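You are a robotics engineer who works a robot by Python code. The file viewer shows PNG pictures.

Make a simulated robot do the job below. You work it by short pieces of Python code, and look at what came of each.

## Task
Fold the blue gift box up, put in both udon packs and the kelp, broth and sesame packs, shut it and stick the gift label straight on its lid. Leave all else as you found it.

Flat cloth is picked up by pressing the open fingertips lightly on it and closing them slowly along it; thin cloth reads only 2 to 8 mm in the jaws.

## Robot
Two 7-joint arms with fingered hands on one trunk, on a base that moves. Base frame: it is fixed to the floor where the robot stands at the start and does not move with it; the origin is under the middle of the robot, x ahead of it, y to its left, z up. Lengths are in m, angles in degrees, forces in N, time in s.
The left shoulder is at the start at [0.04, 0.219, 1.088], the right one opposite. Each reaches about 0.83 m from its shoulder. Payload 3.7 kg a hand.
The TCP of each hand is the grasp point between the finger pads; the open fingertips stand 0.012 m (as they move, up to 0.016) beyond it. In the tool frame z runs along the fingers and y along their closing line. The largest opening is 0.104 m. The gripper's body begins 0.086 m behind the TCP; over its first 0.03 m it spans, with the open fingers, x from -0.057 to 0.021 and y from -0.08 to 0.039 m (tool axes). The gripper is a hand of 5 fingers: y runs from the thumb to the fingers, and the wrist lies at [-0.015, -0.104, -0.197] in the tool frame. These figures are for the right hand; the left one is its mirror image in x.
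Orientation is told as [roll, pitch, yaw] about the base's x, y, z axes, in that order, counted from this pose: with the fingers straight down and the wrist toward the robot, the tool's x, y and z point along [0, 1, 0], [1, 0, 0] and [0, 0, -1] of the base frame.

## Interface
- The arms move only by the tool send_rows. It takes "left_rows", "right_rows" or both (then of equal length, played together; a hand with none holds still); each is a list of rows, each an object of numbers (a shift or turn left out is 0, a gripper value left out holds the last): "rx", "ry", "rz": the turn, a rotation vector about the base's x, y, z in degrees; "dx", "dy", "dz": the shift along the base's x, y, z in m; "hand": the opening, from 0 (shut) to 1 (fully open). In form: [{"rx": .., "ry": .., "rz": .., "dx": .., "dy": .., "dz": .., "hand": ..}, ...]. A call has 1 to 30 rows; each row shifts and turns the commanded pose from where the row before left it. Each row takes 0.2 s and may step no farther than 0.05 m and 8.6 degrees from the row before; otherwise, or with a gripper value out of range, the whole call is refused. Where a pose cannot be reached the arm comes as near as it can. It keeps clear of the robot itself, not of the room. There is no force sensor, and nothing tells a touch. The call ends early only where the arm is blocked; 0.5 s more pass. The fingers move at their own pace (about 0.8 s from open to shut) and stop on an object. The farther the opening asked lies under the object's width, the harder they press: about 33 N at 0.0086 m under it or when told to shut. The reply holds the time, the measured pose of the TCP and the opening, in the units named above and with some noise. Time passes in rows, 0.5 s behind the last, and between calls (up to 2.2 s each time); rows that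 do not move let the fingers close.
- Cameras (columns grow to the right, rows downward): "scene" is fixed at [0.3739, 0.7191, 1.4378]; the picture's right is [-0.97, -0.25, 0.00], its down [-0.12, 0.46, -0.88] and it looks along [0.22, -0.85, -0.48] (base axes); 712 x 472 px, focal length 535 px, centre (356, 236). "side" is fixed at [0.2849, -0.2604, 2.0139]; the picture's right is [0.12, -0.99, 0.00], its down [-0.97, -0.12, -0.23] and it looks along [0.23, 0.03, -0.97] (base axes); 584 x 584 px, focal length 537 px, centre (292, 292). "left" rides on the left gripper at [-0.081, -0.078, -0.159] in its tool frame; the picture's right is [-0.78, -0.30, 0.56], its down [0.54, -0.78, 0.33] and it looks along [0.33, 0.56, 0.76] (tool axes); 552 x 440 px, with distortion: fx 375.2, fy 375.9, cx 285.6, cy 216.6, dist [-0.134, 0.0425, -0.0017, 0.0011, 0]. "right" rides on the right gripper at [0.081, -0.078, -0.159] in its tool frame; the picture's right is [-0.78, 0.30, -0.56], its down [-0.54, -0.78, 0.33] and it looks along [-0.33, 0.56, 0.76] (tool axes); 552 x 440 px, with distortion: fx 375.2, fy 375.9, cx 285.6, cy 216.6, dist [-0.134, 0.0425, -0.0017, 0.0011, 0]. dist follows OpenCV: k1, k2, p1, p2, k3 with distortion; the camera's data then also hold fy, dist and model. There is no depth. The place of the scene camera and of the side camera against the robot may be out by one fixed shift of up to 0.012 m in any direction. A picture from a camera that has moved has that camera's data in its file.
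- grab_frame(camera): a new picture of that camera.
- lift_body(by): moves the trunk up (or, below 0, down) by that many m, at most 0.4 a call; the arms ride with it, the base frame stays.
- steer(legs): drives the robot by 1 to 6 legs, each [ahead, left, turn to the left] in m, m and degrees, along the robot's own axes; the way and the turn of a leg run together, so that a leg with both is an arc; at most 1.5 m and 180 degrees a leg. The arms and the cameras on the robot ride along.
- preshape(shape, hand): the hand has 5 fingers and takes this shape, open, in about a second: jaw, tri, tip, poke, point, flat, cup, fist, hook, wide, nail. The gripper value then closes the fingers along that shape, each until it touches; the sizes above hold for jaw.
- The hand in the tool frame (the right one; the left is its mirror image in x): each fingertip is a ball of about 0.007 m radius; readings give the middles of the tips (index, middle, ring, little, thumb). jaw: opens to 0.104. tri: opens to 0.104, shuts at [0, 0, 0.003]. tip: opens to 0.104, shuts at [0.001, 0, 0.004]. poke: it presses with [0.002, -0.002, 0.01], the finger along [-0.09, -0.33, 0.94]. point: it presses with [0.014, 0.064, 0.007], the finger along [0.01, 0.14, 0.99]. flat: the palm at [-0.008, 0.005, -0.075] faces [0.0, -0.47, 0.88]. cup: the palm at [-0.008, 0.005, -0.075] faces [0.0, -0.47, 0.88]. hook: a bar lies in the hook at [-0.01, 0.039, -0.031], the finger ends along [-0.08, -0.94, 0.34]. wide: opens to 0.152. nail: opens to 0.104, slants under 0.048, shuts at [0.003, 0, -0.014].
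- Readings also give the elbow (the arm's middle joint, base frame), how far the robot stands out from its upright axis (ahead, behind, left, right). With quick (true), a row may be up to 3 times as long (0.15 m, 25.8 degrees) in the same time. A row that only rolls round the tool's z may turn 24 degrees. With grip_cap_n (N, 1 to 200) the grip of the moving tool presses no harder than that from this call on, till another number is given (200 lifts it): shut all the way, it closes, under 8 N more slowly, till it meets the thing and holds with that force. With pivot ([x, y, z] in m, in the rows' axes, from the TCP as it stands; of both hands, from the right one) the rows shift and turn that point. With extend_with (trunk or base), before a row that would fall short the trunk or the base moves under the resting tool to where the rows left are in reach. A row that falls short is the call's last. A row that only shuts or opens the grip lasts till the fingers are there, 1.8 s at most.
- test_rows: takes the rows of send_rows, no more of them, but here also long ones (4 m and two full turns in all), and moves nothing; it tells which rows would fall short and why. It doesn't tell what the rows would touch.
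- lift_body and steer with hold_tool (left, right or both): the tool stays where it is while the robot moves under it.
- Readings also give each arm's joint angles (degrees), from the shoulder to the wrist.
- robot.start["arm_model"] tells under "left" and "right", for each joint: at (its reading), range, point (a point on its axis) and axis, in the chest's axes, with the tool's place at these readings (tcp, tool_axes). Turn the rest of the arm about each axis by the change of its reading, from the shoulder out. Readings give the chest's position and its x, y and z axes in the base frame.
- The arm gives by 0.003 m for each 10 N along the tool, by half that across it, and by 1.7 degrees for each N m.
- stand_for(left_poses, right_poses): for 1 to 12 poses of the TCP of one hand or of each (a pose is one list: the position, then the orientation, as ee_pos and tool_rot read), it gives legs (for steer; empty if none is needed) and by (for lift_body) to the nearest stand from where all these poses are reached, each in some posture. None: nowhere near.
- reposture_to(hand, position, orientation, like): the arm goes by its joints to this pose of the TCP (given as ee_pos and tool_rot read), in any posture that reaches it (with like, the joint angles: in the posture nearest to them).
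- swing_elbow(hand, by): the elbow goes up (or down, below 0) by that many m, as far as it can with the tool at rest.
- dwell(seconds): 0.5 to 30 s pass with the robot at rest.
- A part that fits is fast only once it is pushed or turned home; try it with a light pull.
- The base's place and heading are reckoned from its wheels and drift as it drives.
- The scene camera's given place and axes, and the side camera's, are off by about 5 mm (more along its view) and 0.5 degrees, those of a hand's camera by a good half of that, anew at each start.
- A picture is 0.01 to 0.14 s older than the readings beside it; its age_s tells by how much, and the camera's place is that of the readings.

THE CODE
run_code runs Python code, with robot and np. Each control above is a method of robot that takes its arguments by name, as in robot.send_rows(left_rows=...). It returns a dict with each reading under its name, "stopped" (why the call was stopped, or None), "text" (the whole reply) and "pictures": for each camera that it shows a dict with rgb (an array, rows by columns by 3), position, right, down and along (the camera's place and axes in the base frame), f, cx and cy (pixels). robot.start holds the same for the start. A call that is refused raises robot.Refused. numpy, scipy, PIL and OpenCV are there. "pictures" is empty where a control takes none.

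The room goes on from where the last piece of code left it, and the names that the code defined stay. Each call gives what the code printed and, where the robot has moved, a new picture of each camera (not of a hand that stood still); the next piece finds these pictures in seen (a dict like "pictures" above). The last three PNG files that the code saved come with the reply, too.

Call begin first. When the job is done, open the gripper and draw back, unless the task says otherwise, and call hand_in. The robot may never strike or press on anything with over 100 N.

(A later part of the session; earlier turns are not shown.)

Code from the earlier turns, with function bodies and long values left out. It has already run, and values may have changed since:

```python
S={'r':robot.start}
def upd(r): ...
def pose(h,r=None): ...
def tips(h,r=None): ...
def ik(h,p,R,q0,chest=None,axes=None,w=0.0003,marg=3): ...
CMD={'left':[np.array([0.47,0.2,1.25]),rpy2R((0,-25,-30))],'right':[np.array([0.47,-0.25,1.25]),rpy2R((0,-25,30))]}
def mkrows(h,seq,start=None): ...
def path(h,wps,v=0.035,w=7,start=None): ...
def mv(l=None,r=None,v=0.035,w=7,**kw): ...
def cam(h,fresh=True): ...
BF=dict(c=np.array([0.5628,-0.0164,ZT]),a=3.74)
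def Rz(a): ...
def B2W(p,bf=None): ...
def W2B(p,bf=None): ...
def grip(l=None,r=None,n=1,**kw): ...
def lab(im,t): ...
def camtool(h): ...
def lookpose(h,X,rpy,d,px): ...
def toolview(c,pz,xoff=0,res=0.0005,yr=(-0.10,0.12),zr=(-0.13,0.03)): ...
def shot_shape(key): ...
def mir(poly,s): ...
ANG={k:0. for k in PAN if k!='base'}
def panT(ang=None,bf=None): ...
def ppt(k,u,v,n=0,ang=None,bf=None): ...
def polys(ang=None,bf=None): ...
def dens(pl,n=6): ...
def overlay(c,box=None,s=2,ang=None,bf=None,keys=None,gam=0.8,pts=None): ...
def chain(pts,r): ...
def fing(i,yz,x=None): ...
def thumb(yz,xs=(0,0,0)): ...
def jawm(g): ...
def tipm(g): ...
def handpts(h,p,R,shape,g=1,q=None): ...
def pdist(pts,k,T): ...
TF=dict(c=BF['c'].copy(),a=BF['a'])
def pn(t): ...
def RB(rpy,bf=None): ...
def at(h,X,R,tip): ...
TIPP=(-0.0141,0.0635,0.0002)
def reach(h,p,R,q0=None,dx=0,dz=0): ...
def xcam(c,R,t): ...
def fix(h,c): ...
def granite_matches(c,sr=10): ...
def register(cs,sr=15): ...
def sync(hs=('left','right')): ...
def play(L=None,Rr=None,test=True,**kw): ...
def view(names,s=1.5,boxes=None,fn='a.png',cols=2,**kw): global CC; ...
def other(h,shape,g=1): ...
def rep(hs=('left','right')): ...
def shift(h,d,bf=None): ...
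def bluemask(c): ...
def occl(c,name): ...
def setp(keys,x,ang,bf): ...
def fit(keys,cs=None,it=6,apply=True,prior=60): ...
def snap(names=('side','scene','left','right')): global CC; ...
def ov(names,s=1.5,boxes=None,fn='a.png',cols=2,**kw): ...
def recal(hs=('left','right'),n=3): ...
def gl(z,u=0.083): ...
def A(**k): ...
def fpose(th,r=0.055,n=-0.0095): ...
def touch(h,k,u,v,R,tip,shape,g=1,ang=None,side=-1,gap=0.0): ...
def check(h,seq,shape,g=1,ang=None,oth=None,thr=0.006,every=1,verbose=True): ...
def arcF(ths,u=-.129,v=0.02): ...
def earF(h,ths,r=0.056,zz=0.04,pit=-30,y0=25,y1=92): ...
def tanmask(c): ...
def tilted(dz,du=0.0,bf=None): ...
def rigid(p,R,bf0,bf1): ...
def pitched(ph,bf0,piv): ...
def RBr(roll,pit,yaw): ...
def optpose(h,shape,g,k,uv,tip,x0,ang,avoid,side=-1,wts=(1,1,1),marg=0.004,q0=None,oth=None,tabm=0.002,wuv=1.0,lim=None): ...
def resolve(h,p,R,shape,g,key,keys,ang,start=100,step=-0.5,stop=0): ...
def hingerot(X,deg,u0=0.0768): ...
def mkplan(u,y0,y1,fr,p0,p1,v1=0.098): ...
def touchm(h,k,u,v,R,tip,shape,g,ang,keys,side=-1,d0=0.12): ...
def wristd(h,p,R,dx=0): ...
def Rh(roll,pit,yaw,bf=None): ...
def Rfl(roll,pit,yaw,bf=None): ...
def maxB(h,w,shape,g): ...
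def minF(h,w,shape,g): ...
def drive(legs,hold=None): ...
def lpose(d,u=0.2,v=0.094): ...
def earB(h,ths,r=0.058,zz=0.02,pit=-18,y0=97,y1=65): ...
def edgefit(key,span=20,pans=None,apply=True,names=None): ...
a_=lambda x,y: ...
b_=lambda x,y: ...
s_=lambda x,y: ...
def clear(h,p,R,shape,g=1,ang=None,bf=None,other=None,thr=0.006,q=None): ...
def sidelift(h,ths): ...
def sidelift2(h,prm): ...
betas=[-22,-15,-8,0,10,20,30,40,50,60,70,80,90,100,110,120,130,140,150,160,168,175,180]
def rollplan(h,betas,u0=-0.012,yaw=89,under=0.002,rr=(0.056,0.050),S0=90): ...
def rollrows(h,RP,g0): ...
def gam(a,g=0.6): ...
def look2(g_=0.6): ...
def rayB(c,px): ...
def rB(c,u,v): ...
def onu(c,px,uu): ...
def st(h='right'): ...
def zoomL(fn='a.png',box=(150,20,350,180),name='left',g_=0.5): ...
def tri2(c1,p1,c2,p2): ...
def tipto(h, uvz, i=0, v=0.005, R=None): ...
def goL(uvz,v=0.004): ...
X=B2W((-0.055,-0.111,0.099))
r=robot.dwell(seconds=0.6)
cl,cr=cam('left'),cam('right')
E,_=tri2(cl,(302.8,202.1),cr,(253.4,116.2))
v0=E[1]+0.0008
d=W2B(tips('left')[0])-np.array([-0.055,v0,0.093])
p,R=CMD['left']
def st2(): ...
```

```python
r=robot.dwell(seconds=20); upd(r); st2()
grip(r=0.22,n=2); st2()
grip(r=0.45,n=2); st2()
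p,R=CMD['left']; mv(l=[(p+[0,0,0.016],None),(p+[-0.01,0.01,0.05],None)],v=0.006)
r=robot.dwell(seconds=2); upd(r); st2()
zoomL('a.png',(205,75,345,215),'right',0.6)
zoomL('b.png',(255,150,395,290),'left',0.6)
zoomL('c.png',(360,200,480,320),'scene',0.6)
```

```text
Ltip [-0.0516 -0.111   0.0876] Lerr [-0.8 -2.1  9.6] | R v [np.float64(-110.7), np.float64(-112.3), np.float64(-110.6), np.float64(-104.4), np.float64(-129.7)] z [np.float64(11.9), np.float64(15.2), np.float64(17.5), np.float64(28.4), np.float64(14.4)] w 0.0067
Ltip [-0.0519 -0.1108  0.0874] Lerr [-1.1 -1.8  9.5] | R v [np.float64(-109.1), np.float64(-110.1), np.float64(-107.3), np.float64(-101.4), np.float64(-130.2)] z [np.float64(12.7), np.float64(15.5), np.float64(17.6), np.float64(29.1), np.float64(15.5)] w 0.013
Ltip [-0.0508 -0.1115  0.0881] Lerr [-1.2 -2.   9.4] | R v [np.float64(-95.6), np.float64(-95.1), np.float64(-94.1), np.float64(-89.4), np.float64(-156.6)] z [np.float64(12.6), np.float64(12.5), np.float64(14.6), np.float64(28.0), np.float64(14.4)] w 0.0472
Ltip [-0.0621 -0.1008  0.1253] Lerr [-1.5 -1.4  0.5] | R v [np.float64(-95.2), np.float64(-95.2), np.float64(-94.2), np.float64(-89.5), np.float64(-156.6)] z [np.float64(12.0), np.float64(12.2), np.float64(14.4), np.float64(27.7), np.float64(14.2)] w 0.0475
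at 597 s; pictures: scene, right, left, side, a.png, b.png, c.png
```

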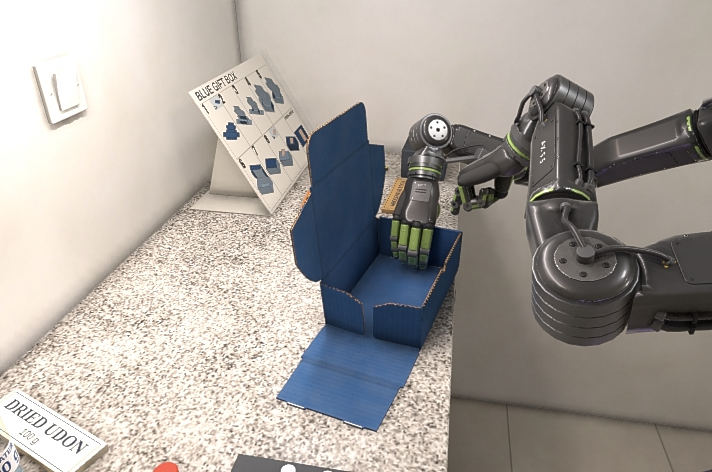

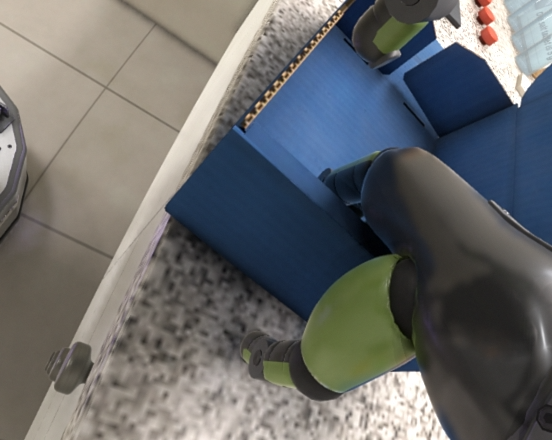

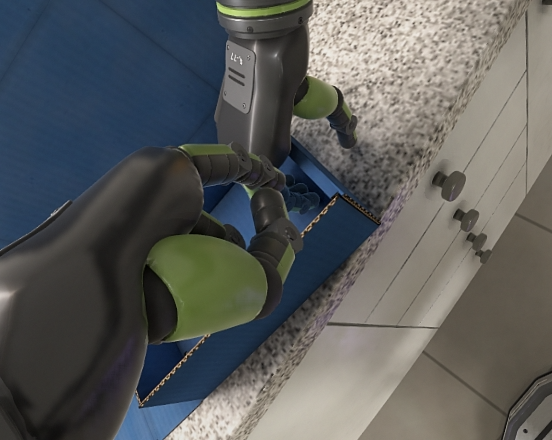

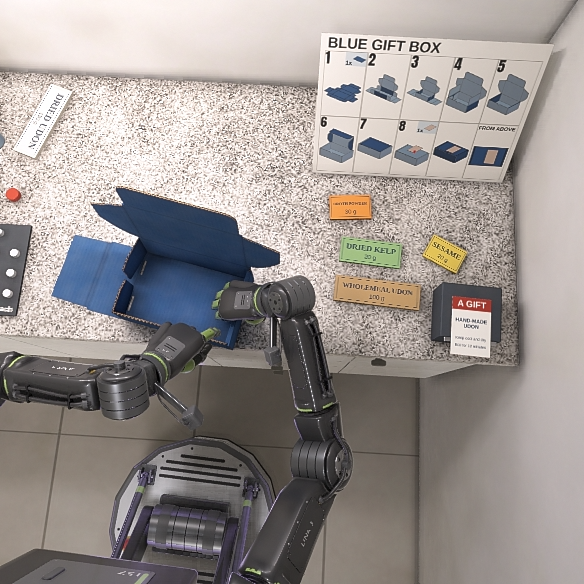

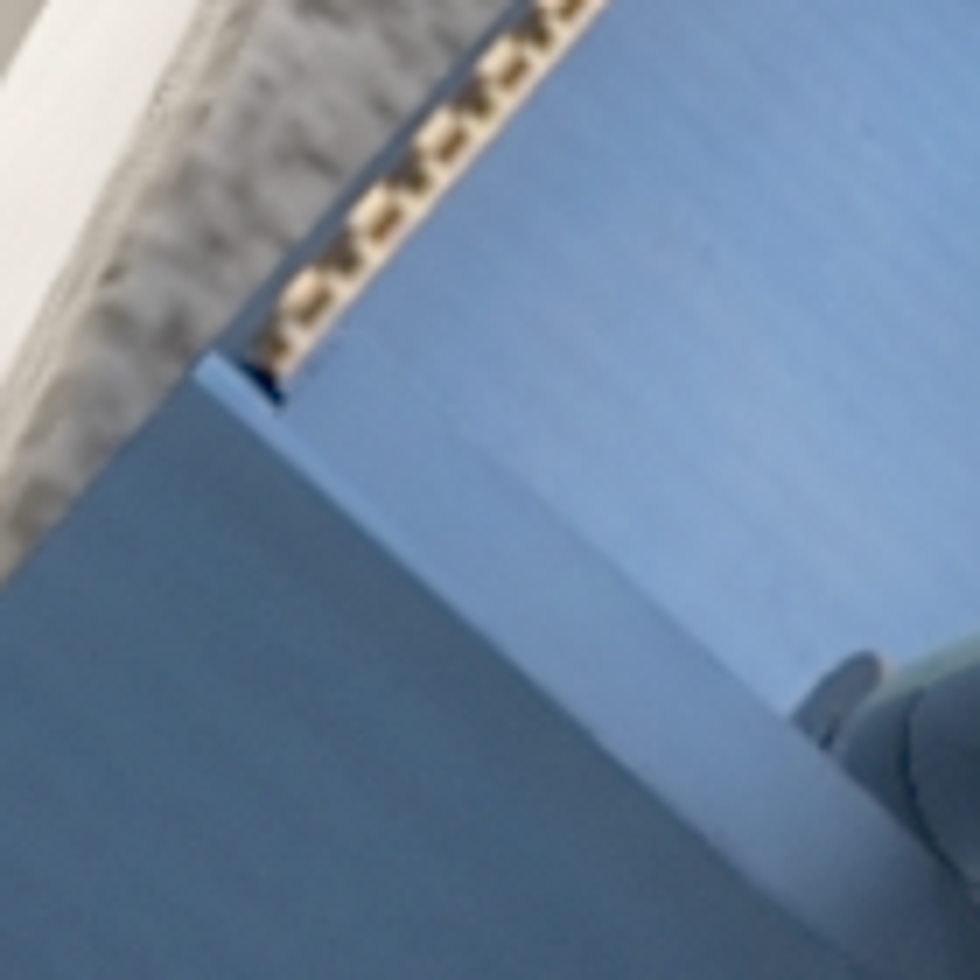

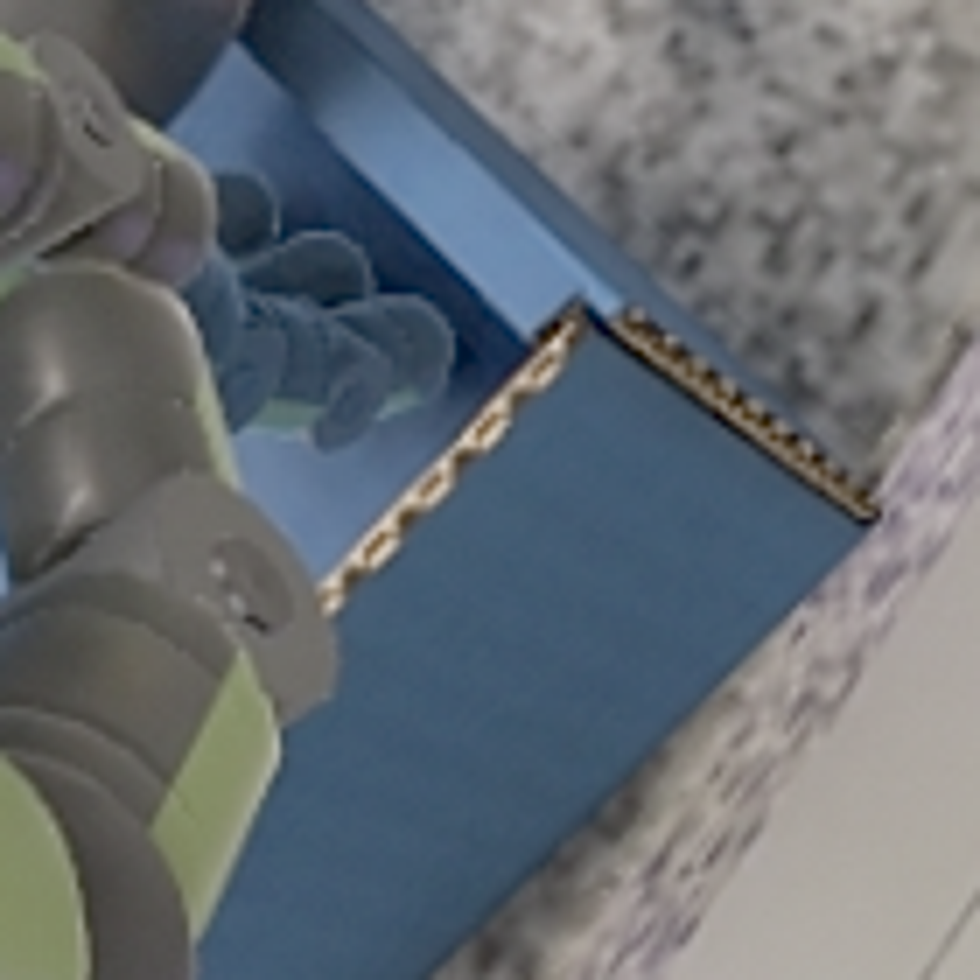

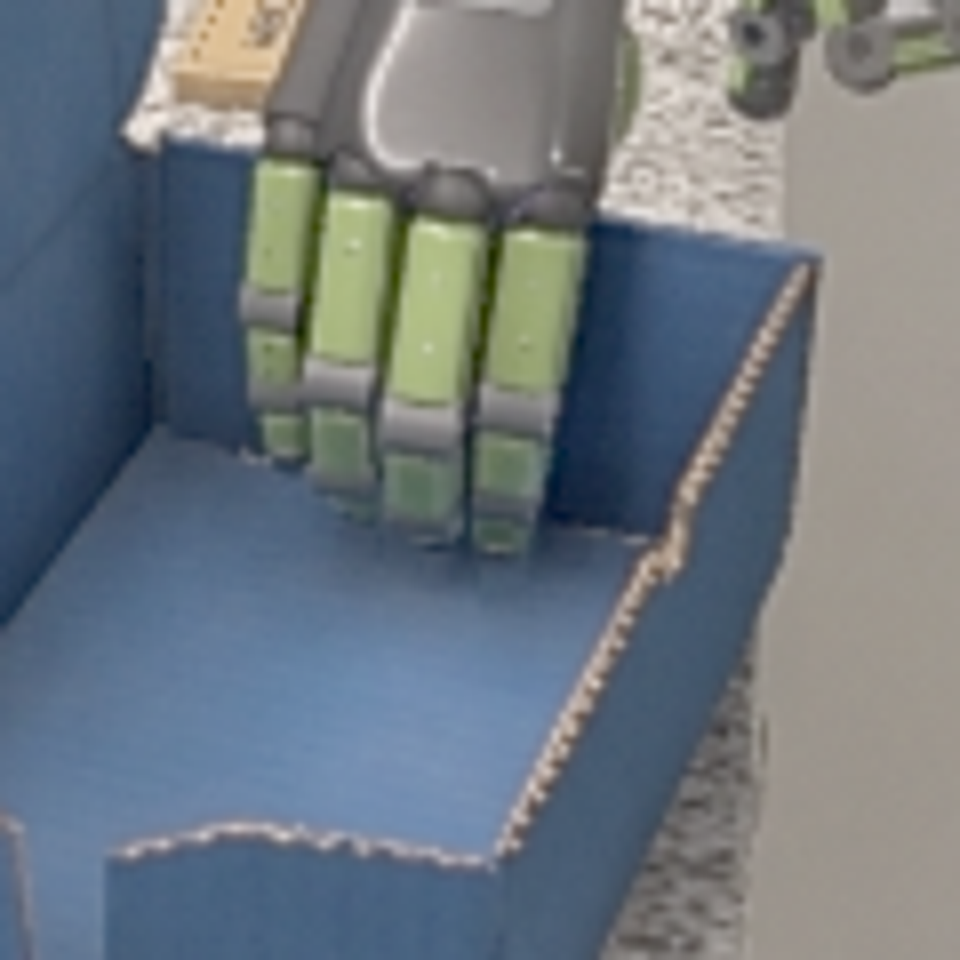

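```python
ANG.update(Rr=85,Ir=95)
snap(); fit(['x','y','a','B','L'])
p,R=CMD['right']
print(check('right',path('right',[(p+[0,0,0.12],R)]),'jaw',0.45,thr=0.003))
R2=RB((0,-10,-70))
mv(r=[(p+[0,0,0.12],R),(p+[-0.03,-0.05,0.14],R)],l=[(B2W((-0.08,0.02,0.16)),CMD['left'][1]),(B2W((-0.03,0.03,0.14)),R2)],v=0.025)
recal()
snap(); fit(['x','y','a','B','L']); look2()
```

```text
fit {'x': 6.5, 'y': -5.4, 'a': -3.6, 'B': 84.9, 'L': 0.4} med px 0.45 | box in counter frame [-63.3   1.3   0. ] -12.12
right n 4 ik err 0.0 q end [  65.   21.  -29.   70.   77. -104.  -53.] {'other': (22.6, 'palm', 'i1', 0)}
{'other': (22.6, 'palm', 'i1', 0)}
fit {'x': 0.6, 'y': 0.1, 'a': 0.2, 'B': 85.2, 'L': 0.1} med px 0.56 | box in counter frame [-62.6   1.4   0. ] -11.97
at 602 s; pictures: scene, right, left, side, a.png, b.png
```

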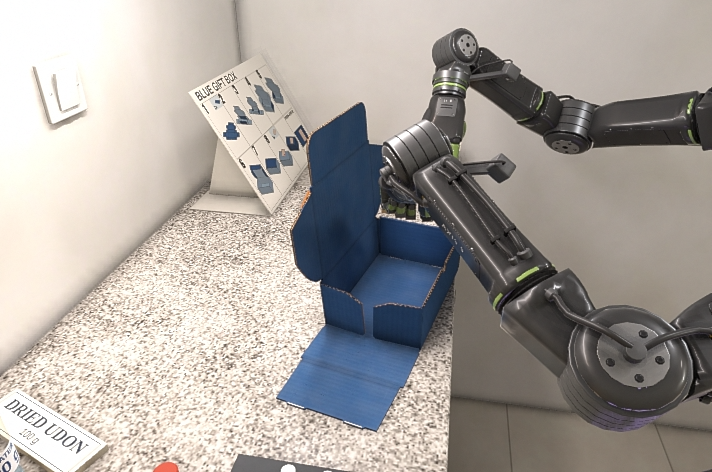

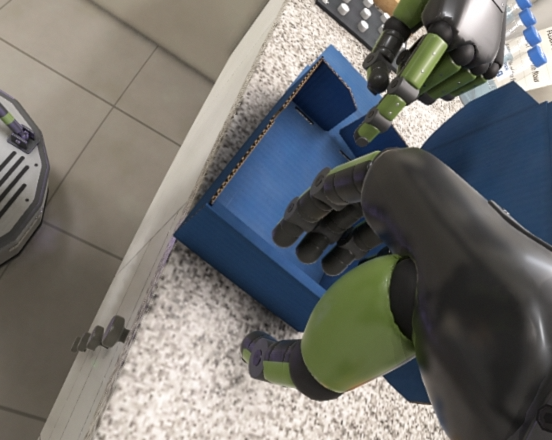

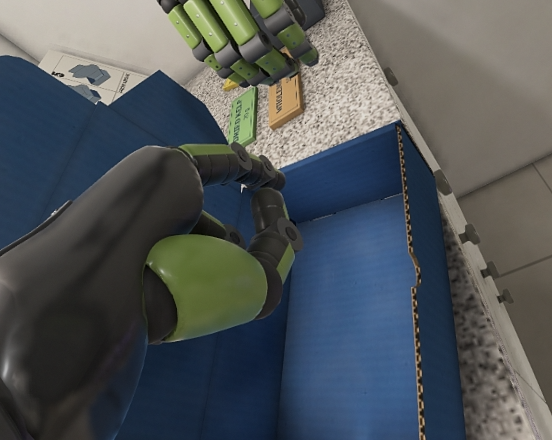

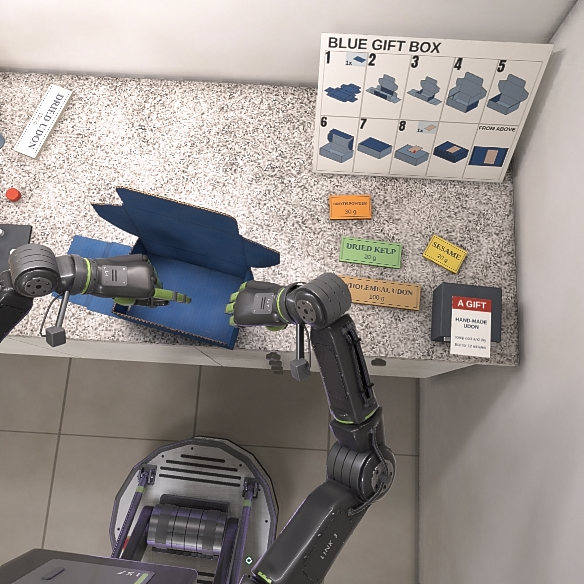

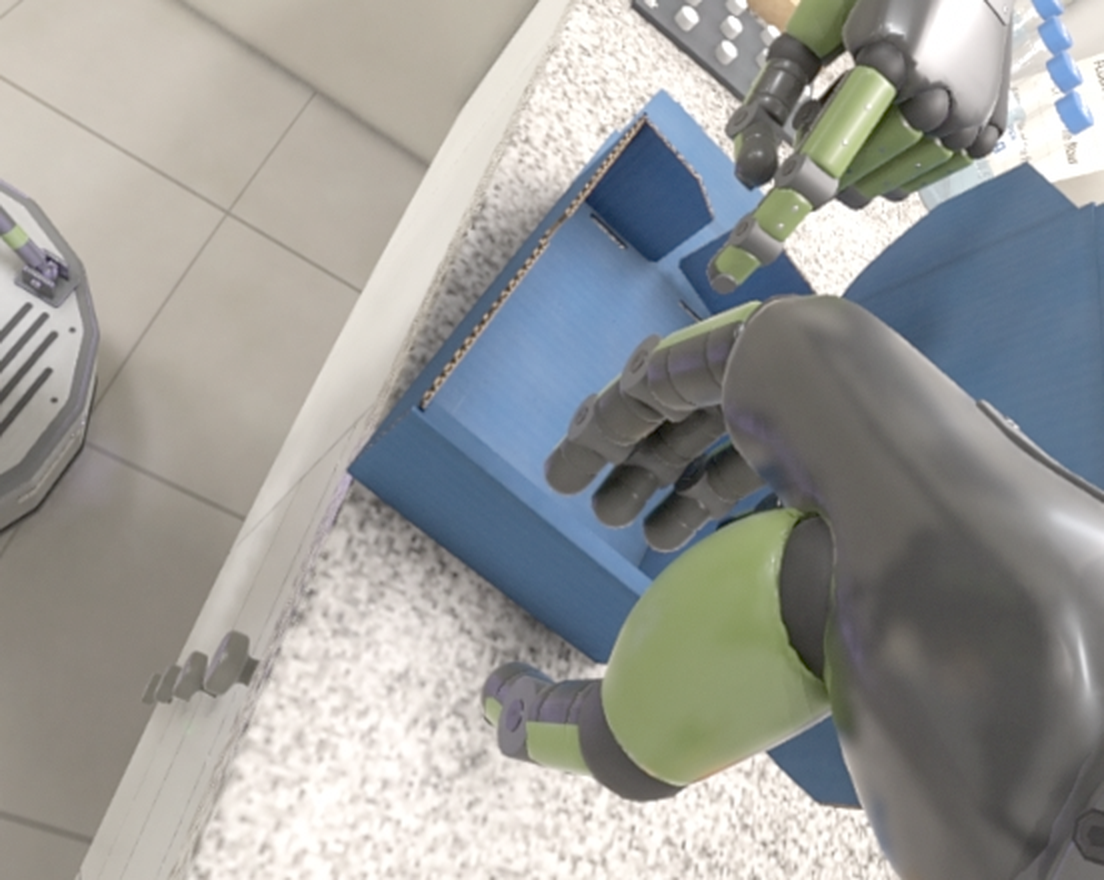

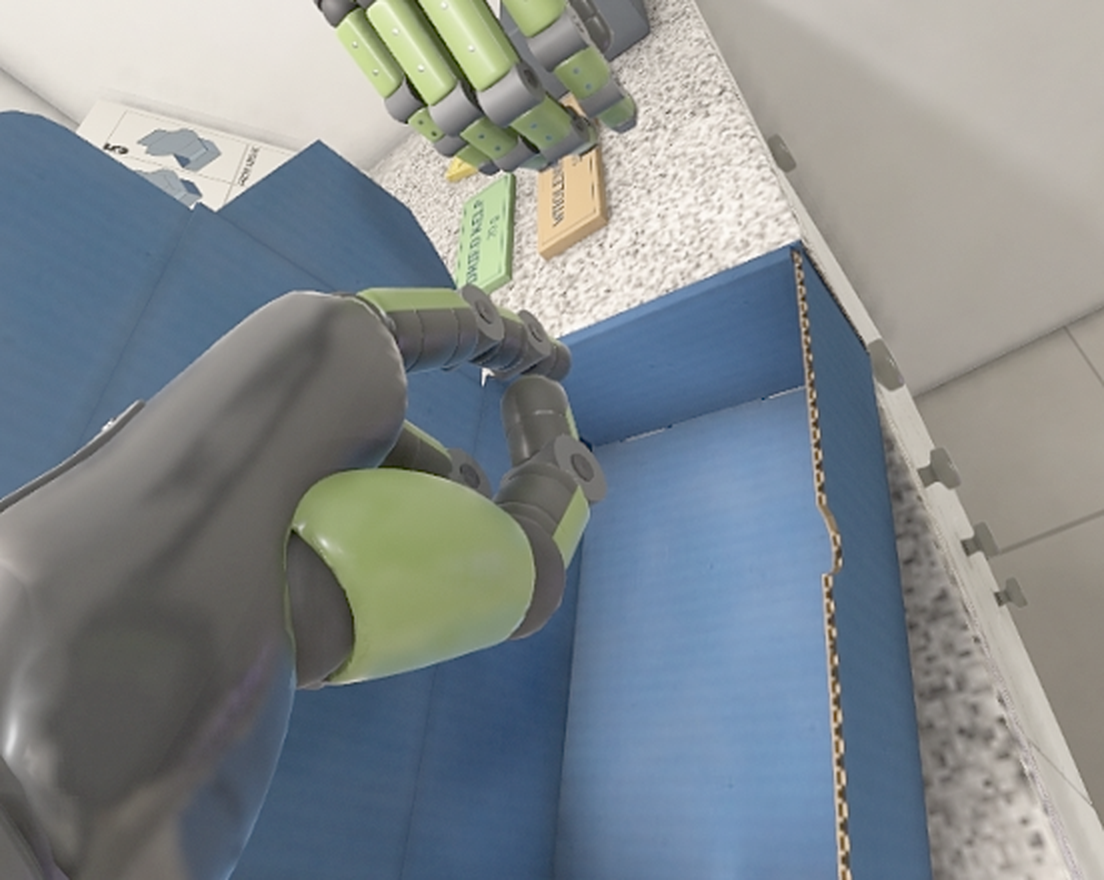

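```python
BF['p']=0;BF['r']=0
Rp=RB((0,-8,11)); pp=B2W((-0.076,-0.048,0.045))
Lw=[(B2W((-0.10,0.10,0.18)),RB((0,-10,-50))),(np.array([0.30,0.22,1.08]),Rfl(0,-26,-22-BF['a']))]
sl=path('left',Lw); check('left',sl,'point')
sr=path('right',[(B2W((-0.09,-0.09,0.16)),RB((0,-5,50))),(pp+[0,0,0.075],Rp)]); check('right',sr,'jaw',0.45,oth=other('left','point'))
check('right',path('right',[(pp,Rp)],start=sr[-1][:2]),'jaw',0.45,thr=0.012)
play(L=sl)
play(Rr=sr)
rep(['left','right'])
```

```text
left n 10 ik err 0.0272 q end [ 151.   94. -146.  143.   60.  -41.   40.] {}
right n 13 ik err 0.0 q end [  54.   20.  -49.  118.   22. -106.   54.] {'other': (-0.3, 'm1', 'i2', 12)}
right n 3 ik err 0.0 q end [ 46.  22. -54. 117.  15. -96.  56.] {'other': (1.9, 'm0', 'i2', 0)}
TEST: left hand would fall short: row 9, 10 (row 9: joint 4 at its end (1 is at the shoulder); short by 0.006 m and 1.0 degrees; the last pose is in reach with the trunk moved by -0.15 m; with extend_with the robot looks for a place from which the rows are in reach)
left fingertips at the last pose, as now bent (base frame): [[0.347, 0.187, 1.108], [0.274, 0.242, 1.129], [0.275, 0.257, 1.133], [0.278, 0.269, 1.136], [0.308, 0.199, 1.118]]
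Traceback (most recent call last):
  File "code130", line 7, in <module>
    play(L=sl)
    ~~~~^^^^^^
  File "code18", line 51, in play
    if 'every row is in reach' not in tx: print('TEST:',tx);raise RuntimeError('out of reach')
                                                            ^^^^^^^^^^^^^^^^^^^^^^^^^^^^^^^^^^
RuntimeError: out of reach
at 602 s; pictures: scene, side
```

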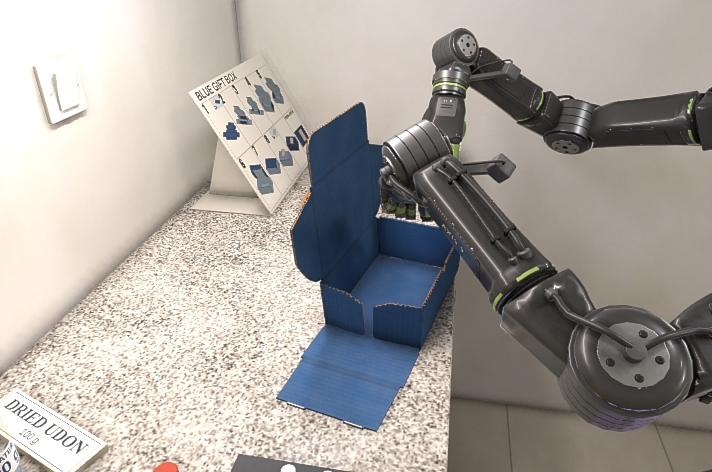

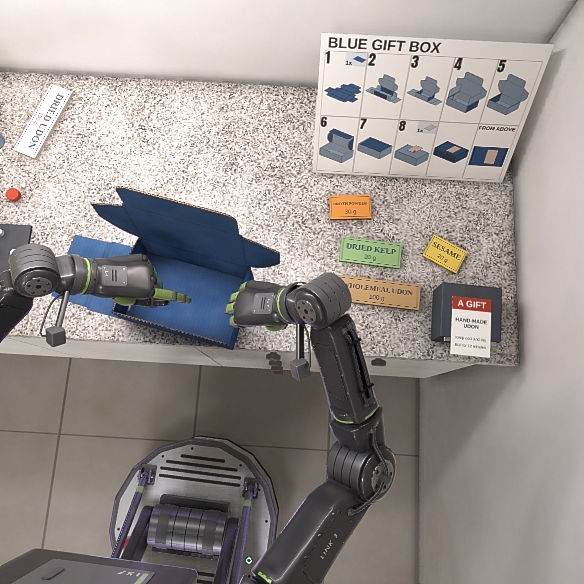

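```python
def bfat(cu,cv,a):
    return {'c':TF['c']+Rz(TF['a'])@np.array([cu,cv,0]),'a':TF['a']+a,'p':0,'r':0}
BFcur=dict(BF)
BT=bfat(-0.080,-0.040,9)
BF.update(BT)
SL=sidelift('left',[0,5,10,16,22,30])
SL2=sidelift2('left',[(30,-0.060,50,-25),(32,-0.055,65,-25),(40,-0.03,70,-24),(50,-0.015,75,-22),(60,-0.01,78,-20),(70,-0.01,80,-18),(80,-0.01,82,-16),(91,-0.01,84,-15)])
q=S['r']['left_joint angles']
for (pR,d,k,tg) in SL+SL2:
    q,er=ik('left',pR[0],pR[1],q,marg=1)
    print(W2B(pR[0]).round(3),round(d,3),k,tg,q.round(0),round(er,4),{k:v for k,v in clear('left',pR[0],pR[1],'flat',1,q=q,ang=A(Sl=45),thr=0.01).items() if k not in('Sl','Rl','Il')})
RPl=rollplan('left',betas)
for p,R,gg,an,psi in RPl[::3]:
    q,er=ik('left',p,R,q,marg=1); print(W2B(p).round(3),round(gg,2),q.round(0),round(er,4),clear('left',p,R,'jaw',gg,q=q,ang=an,thr=0.004))
BF.update(BFcur)
```

```text
[-0.143  0.228 -0.079] 0.015 Sl m1 [-22.  27. -19. 130.   2. -37.  16.] 0.0 {'table': (5.5, 'm2')}
[-0.142  0.231 -0.072] 0.015 Sl m1 [-21.  29. -19. 131.   4. -38.  16.] 0.0 {'table': (5.0, 'r2')}
[-0.141  0.233 -0.065] 0.014 Sl m1 [-20.  32. -19. 132.   7. -39.  16.] 0.0 {'table': (4.0, 'r2')}
[-0.139  0.235 -0.056] 0.013 Sl m1 [-18.  34. -19. 133.  10. -40.  16.] 0.0 {'table': (4.6, 'r2')}
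[-0.137  0.237 -0.047] 0.011 Sl m1 [-16.  38. -19. 133.  15. -40.  16.] 0.0 {'table': (9.7, 'r2')}
[-0.115  0.243 -0.038] 0.011 Sl i2 [ -7.  49. -22. 129.  30. -35.  12.] 0.0 {}
[-0.124  0.243 -0.036] 0.009 Sl m2 [ -9.  50. -22. 131.  30. -34.  11.] 0.0 {}
[-0.101  0.256 -0.034] 0.009 Sl m2 [  0.  56. -23. 120.  76. -31. -30.] 0.0 {}
[-0.07   0.257 -0.025] 0.009 Sl m2 [  9.  53. -24. 112.  87. -41. -41.] 0.0 {}
[-0.048  0.255 -0.012] 0.009 Sl m2 [ 18.  51. -26. 106.  91. -50. -45.] 0.0 {}
[-0.039  0.25  -0.001] 0.009 Sl m2 [ 24.  49. -28. 103.  92. -55. -45.] 0.0 {}
[-0.036  0.243  0.008] 0.009 Sl m2 [ 28.  48. -30. 103.  91. -59. -44.] 0.0 {}
[-0.033  0.235  0.016] 0.009 Sl m2 [ 32.  46. -32. 101.  89. -62. -42.] 0.0 {}
[-0.03   0.224  0.02 ] 0.009 Sl m2 [ 35.  44. -33. 100.  89. -65. -43.] 0.0 {'eFl': (1.9, 'm2'), 'eBl': (7.6, 'r2')}
[-0.012  0.217  0.099] 0.75 [ 29.  36. -14.  90. 113. -69. -65.] 0.0 {'Il': (-4.2, 'm1')}
[-0.012  0.163  0.111] 0.75 [ 31.  30. -17.  90. 110. -64. -63.] 0.0 {'Il': (-0.1, 'm2')}
[-0.012  0.13   0.106] 0.75 [ 31.  26. -19.  88. 109. -62. -65.] 0.0 {'Il': (-0.2, 'm2')}
[-0.012  0.104  0.09 ] 0.69 [ 32.  23. -21.  86. 107. -60. -67.] 0.0 {'eFl': (2.1, 'th2'), 'Sl': (-0.7, 'th2'), 'Il': (-0.6, 'm2')}
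[-0.012  0.097  0.073] 0.65 [ 39.  25. -30.  88.  93. -62. -52.] 0.0 {'eFl': (1.8, 'th2'), 'Sl': (-0.9, 'th2'), 'Il': (-0.9, 'm2')}
[-0.012  0.098  0.056] 0.51 [ 47.  25. -38.  88.  82. -69. -40.] 0.0 {'eFl': (1.5, 'th2'), 'Sl': (-1.2, 'th2'), 'Il': (-1.1, 'm2')}
[-0.012  0.105  0.042] 0.31 [ 53.  23. -44.  86.  75. -76. -33.] 0.0 {'eFl': (0.3, 'th2'), 'Sl': (-2.4, 'th2'), 'Il': (-1.8, 'm2')}
[-0.012  0.115  0.034] 0.12 [ 55.  23. -47.  85.  73. -79. -32.] 0.0 {'eFl': (-1.0, 'th2'), 'Sl': (-3.7, 'th2'), 'Il': (-2.6, 'm2')}
at 602 s; pictures: none, as the robot has not moved
```

```python
Lw=[(B2W((-0.08,0.10,0.17)),RB((0,-10,-50))),(np.array([0.37,0.24,1.05]),Rfl(0,-26,-25-BF['a']))]
sl=path('left',Lw); check('left',sl,'point')
play(L=sl)
check('right',sr,'jaw',0.45)
play(Rr=sr)
mv(r=[(pp,Rp)],v=0.015)
rep(['left','right'])
snap(); fit(['x','y','a'])
grip(r=0,n=2,grip_cap_n=25); rep(['right']); print([W2B(t).round(4) for t in tips('right')])
```

```text
left n 9 ik err 0.0 q end [ 34.  83. -38. 134.  47. -36.  41.] {}
right n 13 ik err 0.0 q end [  54.   20.  -49.  119.   22. -106.   54.] {}
   left err [-1.8  1.2 -0.1] tipz [167.6 189.  192.4 196.7 178.9] w 0.0958
   right err [-0.5 -1.1  1.2] tipz [46.7 47.2 49.3 63.1 39.3] w 0.0474
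fit {'x': -1.2, 'y': -0.2, 'a': -0.3} med px 0.48 | box in counter frame [-63.9   1.3   0. ] -12.23
   right err [-0.8 -0.7  0.5] tipz [44.  42.3 45.6 57.9 42.7] w 0.0022
[array([-0.0677, -0.0413,  0.044 ]), array([-0.0677, -0.0542,  0.0423]), array([-0.0674, -0.0746,  0.0456]), array([-0.0637, -0.0897,  0.0579]), array([-0.0793, -0.0466,  0.0427])]
at 613 s; pictures: scene, right, left, side
```

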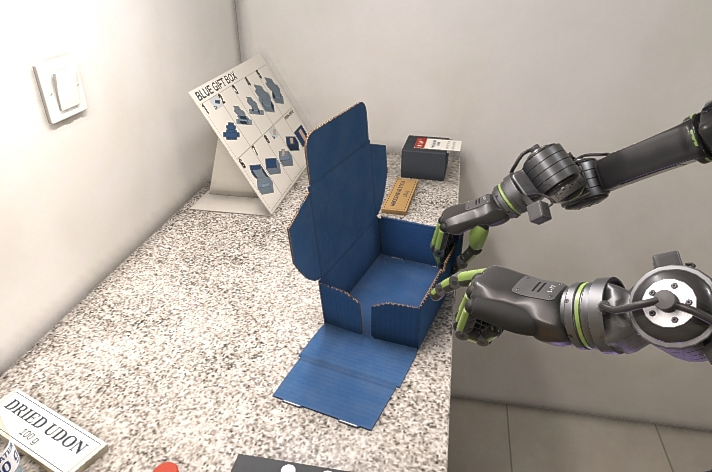

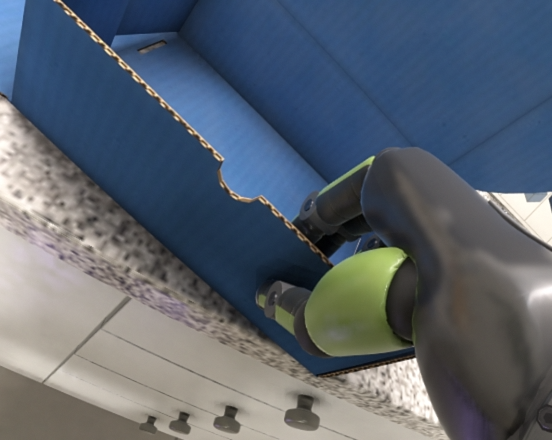

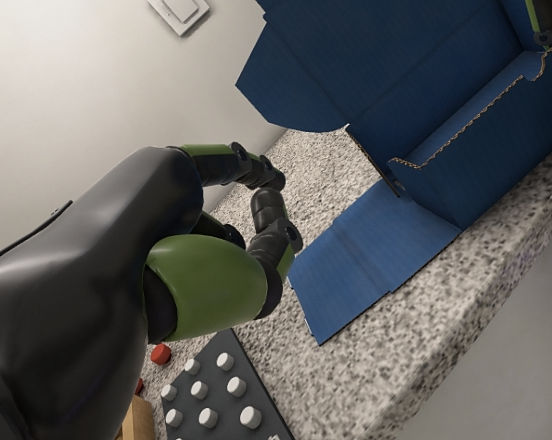

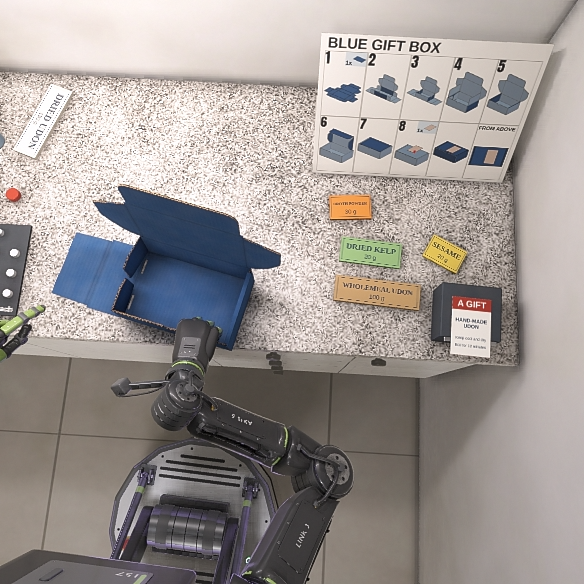

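```python
snap(); fit(['x','y','a'])
def carry(h,BT,n=6,dz=0):
    p,R=CMD[h]; pb=W2B(p); Rb=Rz(-BF['a'])@R; w=[]
    for t in np.linspace(0,1,n+1)[1:]:
        b={'c':BF['c']*(1-t)+BT['c']*t,'a':BF['a']*(1-t)+BT['a']*t}
        w.append((b['c']+Rz(b['a'])@pb+[0,0,dz],Rz(b['a'])@Rb))
    return w
w=carry('right',BT); s=path('right',w,v=0.008,w=2.5); check('right',s,'jaw',0.02,thr=-1)
print(robot.test_rows(right_rows=mkrows('right',s[:30]))['text'][:400])
```

```text
fit {'x': 0.8, 'y': 0.1, 'a': -1.2} med px 0.42 | box in counter frame [-63.    1.3   0. ] -13.43
right n 12 ik err 0.0 q end [ 45.  44. -49. 117.  41. -70.  33.] {}
every row is in reach
right fingertips at the last pose, as now bent (base frame): [[0.424, -0.117, 0.954], [0.427, -0.13, 0.953], [0.432, -0.149, 0.956], [0.44, -0.163, 0.968], [0.414, -0.126, 0.953]]
at 613 s; pictures: scene, side
```

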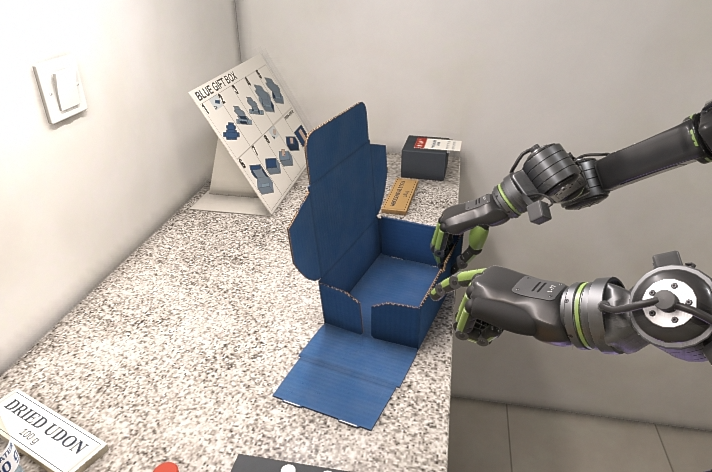

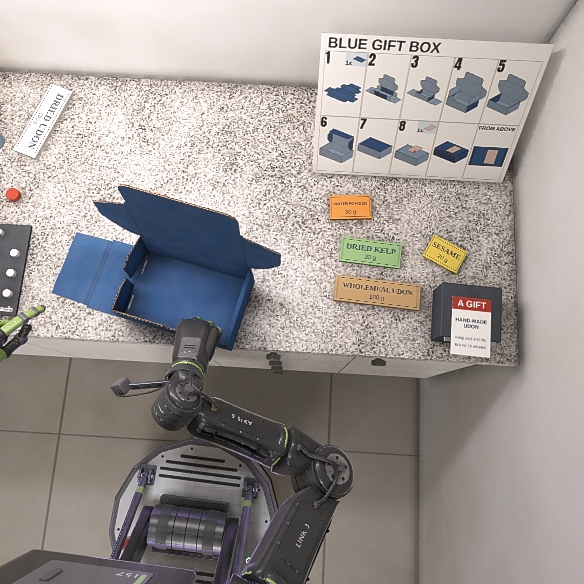

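```python
play(Rr=s); rep(['right'])
BF.update(BT); snap(); fit(['x','y','a','r','p'])
ov(['left','right','scene','side'],1.2,fn='c.png')
```

```text
right err [ 0.4 -2.2  0.1] tipz [44.  42.2 46.1 57.4 42.3] w 0.0007
fit {'x': 7.3, 'y': -7.2, 'a': -6.6, 'r': 0.2, 'p': -0.1} med px 0.55 | box in counter frame [-73.2 -47.7   0. ] 2.44
at 616 s; pictures: scene, right, side, c.png
```

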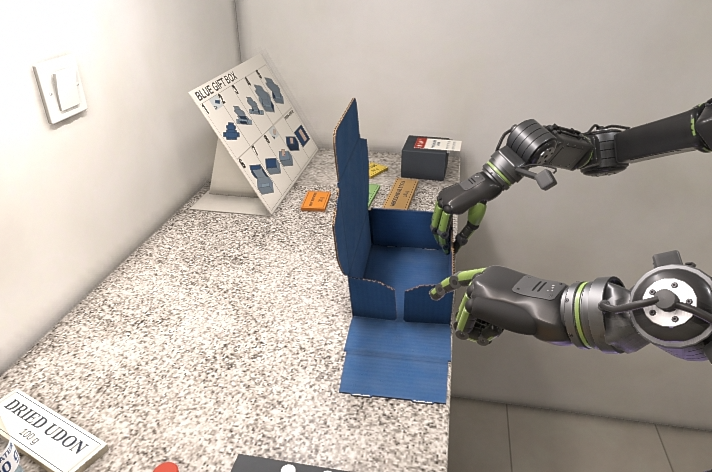

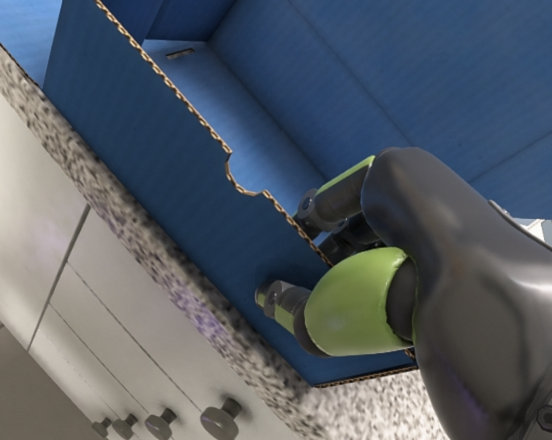

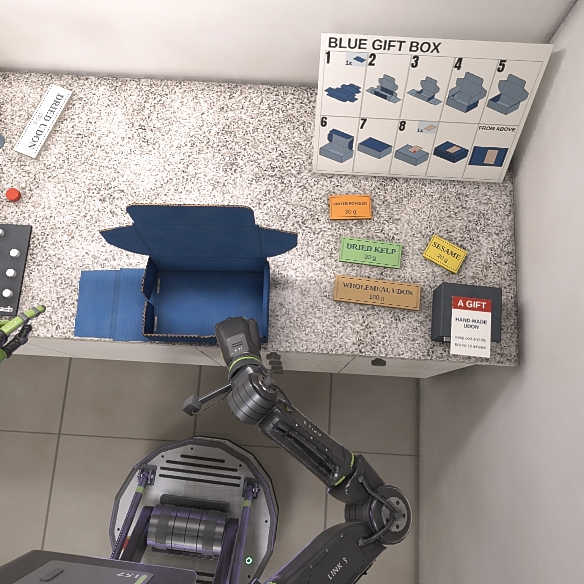

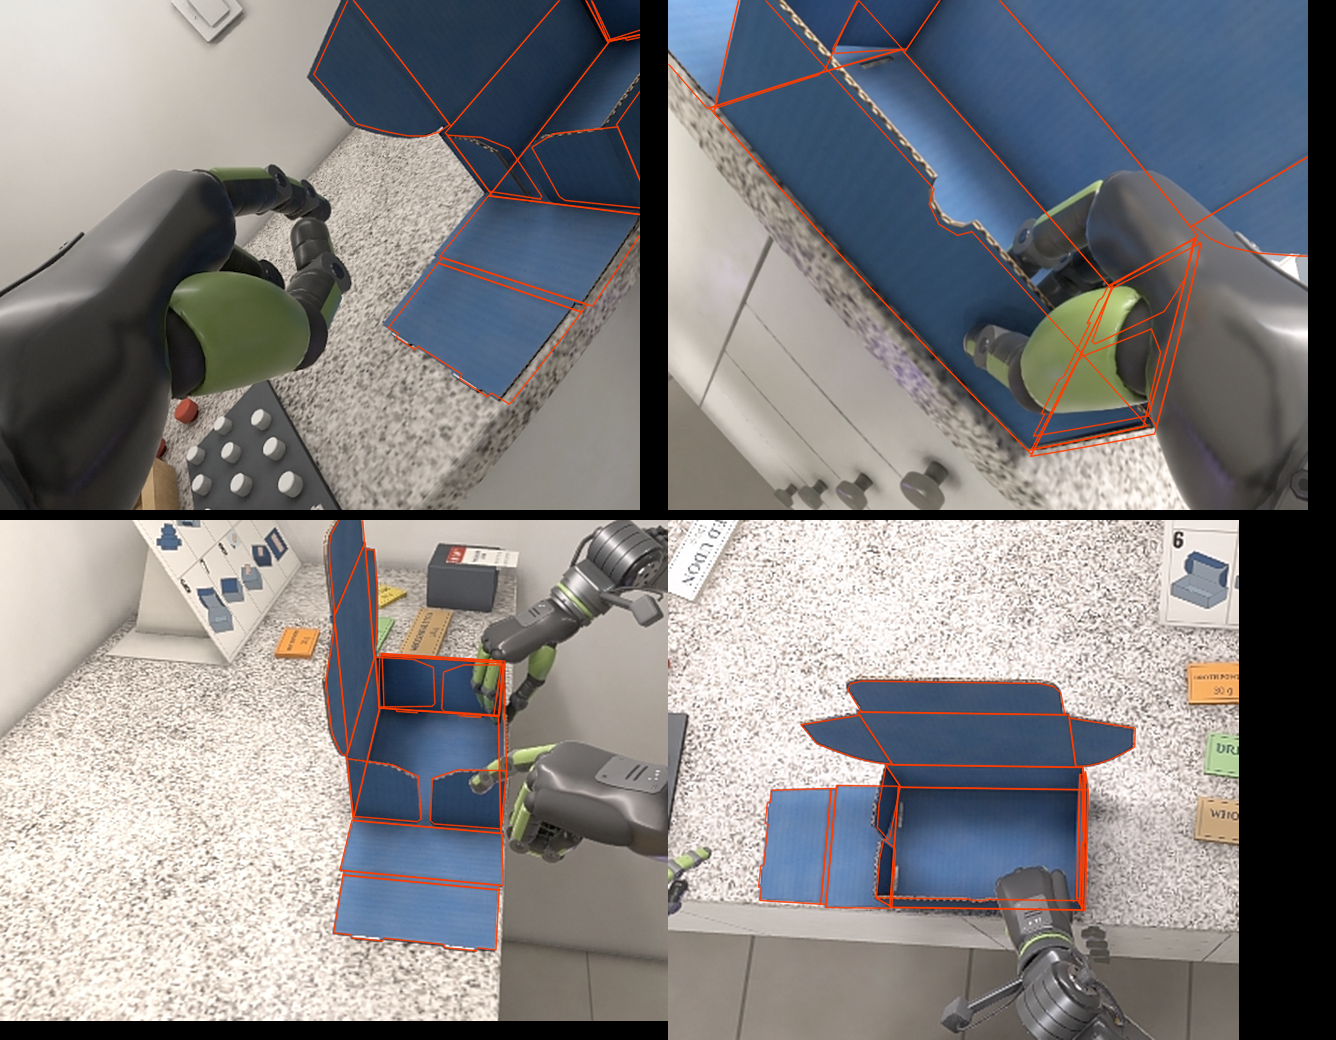

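```python
BF['p']=0;BF['r']=0
BT=bfat(-0.086,-0.042,11)
w=carry('right',BT,3); s=path('right',w,v=0.008,w=2.5); check('right',s,'jaw',0.02,thr=-1)
play(Rr=s); rep(['right'])
BF.update(BT); snap(); fit(['x','y','a'])
def overh(v=0.186,u=-0.078):
    X=(B2W((u,v,0))-TF['c'])@Rz(TF['a']); return round(-0.1613-X[0],4)
print(overh(),overh(0.12),overh(0.28,-0.07),overh(-0.12))
```

```text
right n 6 ik err 0.0 q end [ 46.  47. -49. 116.  50. -64.  22.] {}
   right err [ 0.  -2.   0.4] tipz [44.4 43.3 46.4 57.6 43. ] w 0.0008
fit {'x': 7.7, 'y': -7.1, 'a': -4.9} med px 0.6 | box in counter frame [-78.9 -49.6   0. ] 6.05
0.0147 0.0078 0.0167 -0.0175
at 618 s; pictures: scene, right, side
```

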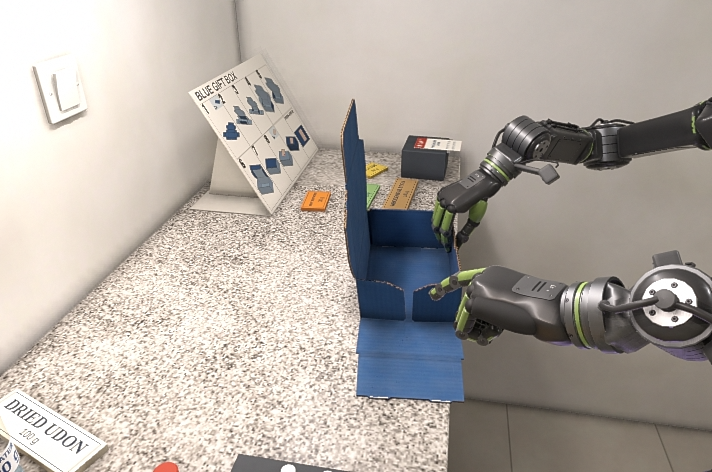

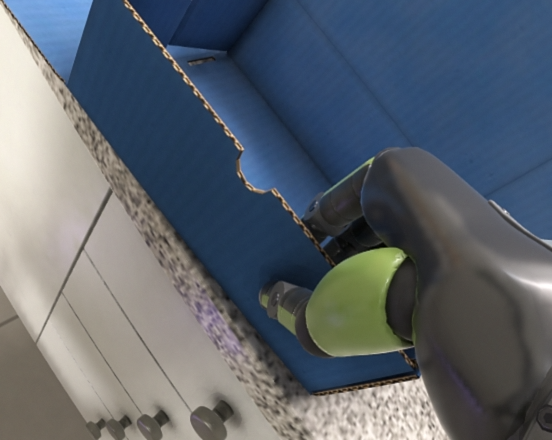

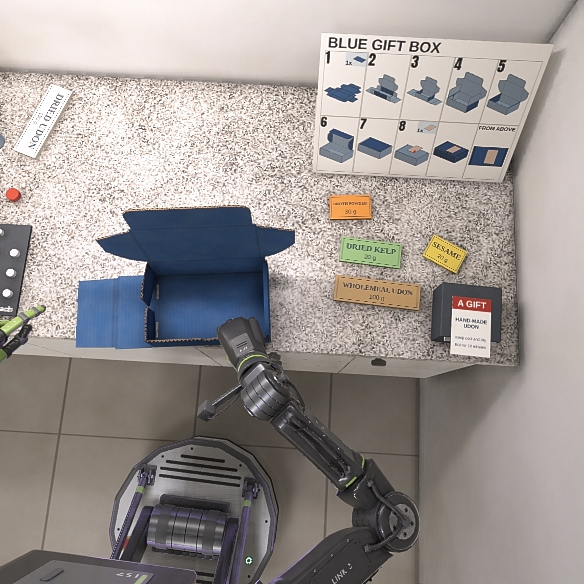

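```python
mv(r=[shift('right',(-0.015,0,0))],v=0.005)
grip(r=0.45,n=2,grip_cap_n=200)
mv(r=[shift('right',(0,0,0.075))],v=0.02)
BF['c']=BF['c']+Rz(BF['a'])@np.array([-0.015,0,0]); snap(); fit(['x','y','a','B'])
print(overh(),overh(0.12),overh(0.28,-0.07),overh(-0.12))
holdR=(B2W((-0.005,-0.040,0.0135)),Rh(0,0,80))
s=path('right',[(B2W((-0.04,-0.05,0.13)),Rh(0,0,55)),(holdR[0]+[0,0,0.11],holdR[1]),holdR]); check('right',s,'jaw',0.45,thr=0.015)
```

```text
fit {'x': 1.5, 'y': -2.6, 'a': -0.6, 'B': 85.4} med px 0.66 | box in counter frame [-92.5 -53.9   0. ] 5.41
0.0263 0.0201 0.0272 -0.0025
right n 13 ik err 0.0 q end [ 60.  27. -50.  68.  88. -82. -60.] {'base': (-0.2, 'i2', 12), 'table': (2.0, 'i2', 12)}
at 622 s; pictures: scene, right, side
```

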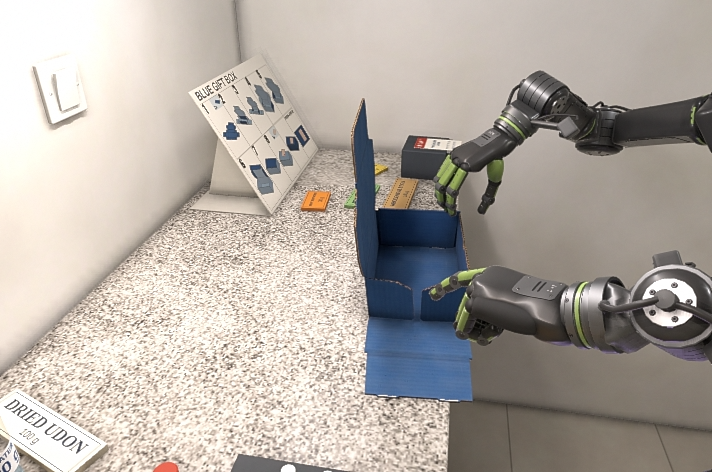

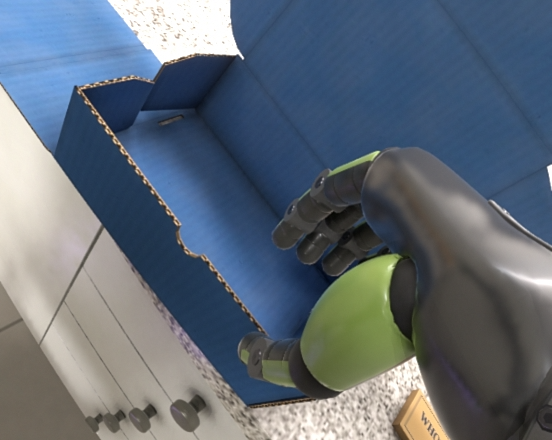

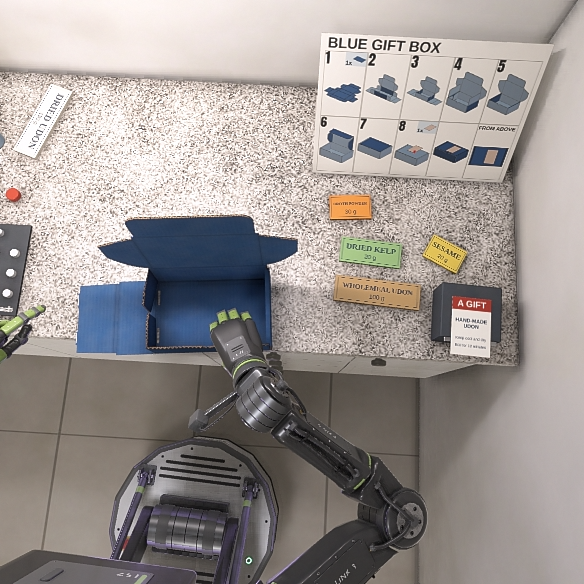

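```python
play(Rr=s[:-3]); mv(r=[holdR],v=0.012); mv(r=[(holdR[0]-[0,0,0.010],None)],v=0.004); rep(['right'])
r=robot.preshape(shape='flat',hand='left'); upd(r)
snap(); fit(['x','y','a']); print(overh())
SL=sidelift('left',[0,5,10,16,22,30])
p0,R0_=SL[0][0]
bk=Rz(TF['a'])@np.array([-1.,0,0])
Lw=[(p0+bk*0.03+[0,0,0.10],R0_),(p0+bk*0.035+[0,0,-0.006],R0_)]
sl=path('left',Lw); check('left',sl,'flat',thr=0.012)
check('left',path('left',[(p0+[0,0,-0.006],R0_),(p0,R0_)],start=sl[-1][:2]),'flat',thr=0.012)
```

```text
right err [ 0.7 -0.1 11.8] tipz [11.5 11.5 15.5 27.1 11.8] w 0.0474
fit {'x': 0.2, 'y': 0.2, 'a': 0.1} med px 0.62 | box in counter frame [-92.2 -53.8   0. ] 5.48
0.0263
left n 10 ik err 0.023 q end [  75.   43. -146.  131.  -39.  -75.  120.] {}
left n 2 ik err 0.0 q end [ -5.  48. -43. 128. -16. -38.  53.] {'Sl': (0.0, 'm1', 1), 'Rl': (2.3, 'm1', 1), 'Il': (2.1, 'r1', 1), 'table': (5.7, 'r2', 0)}
at 628 s; pictures: scene, right, side
```

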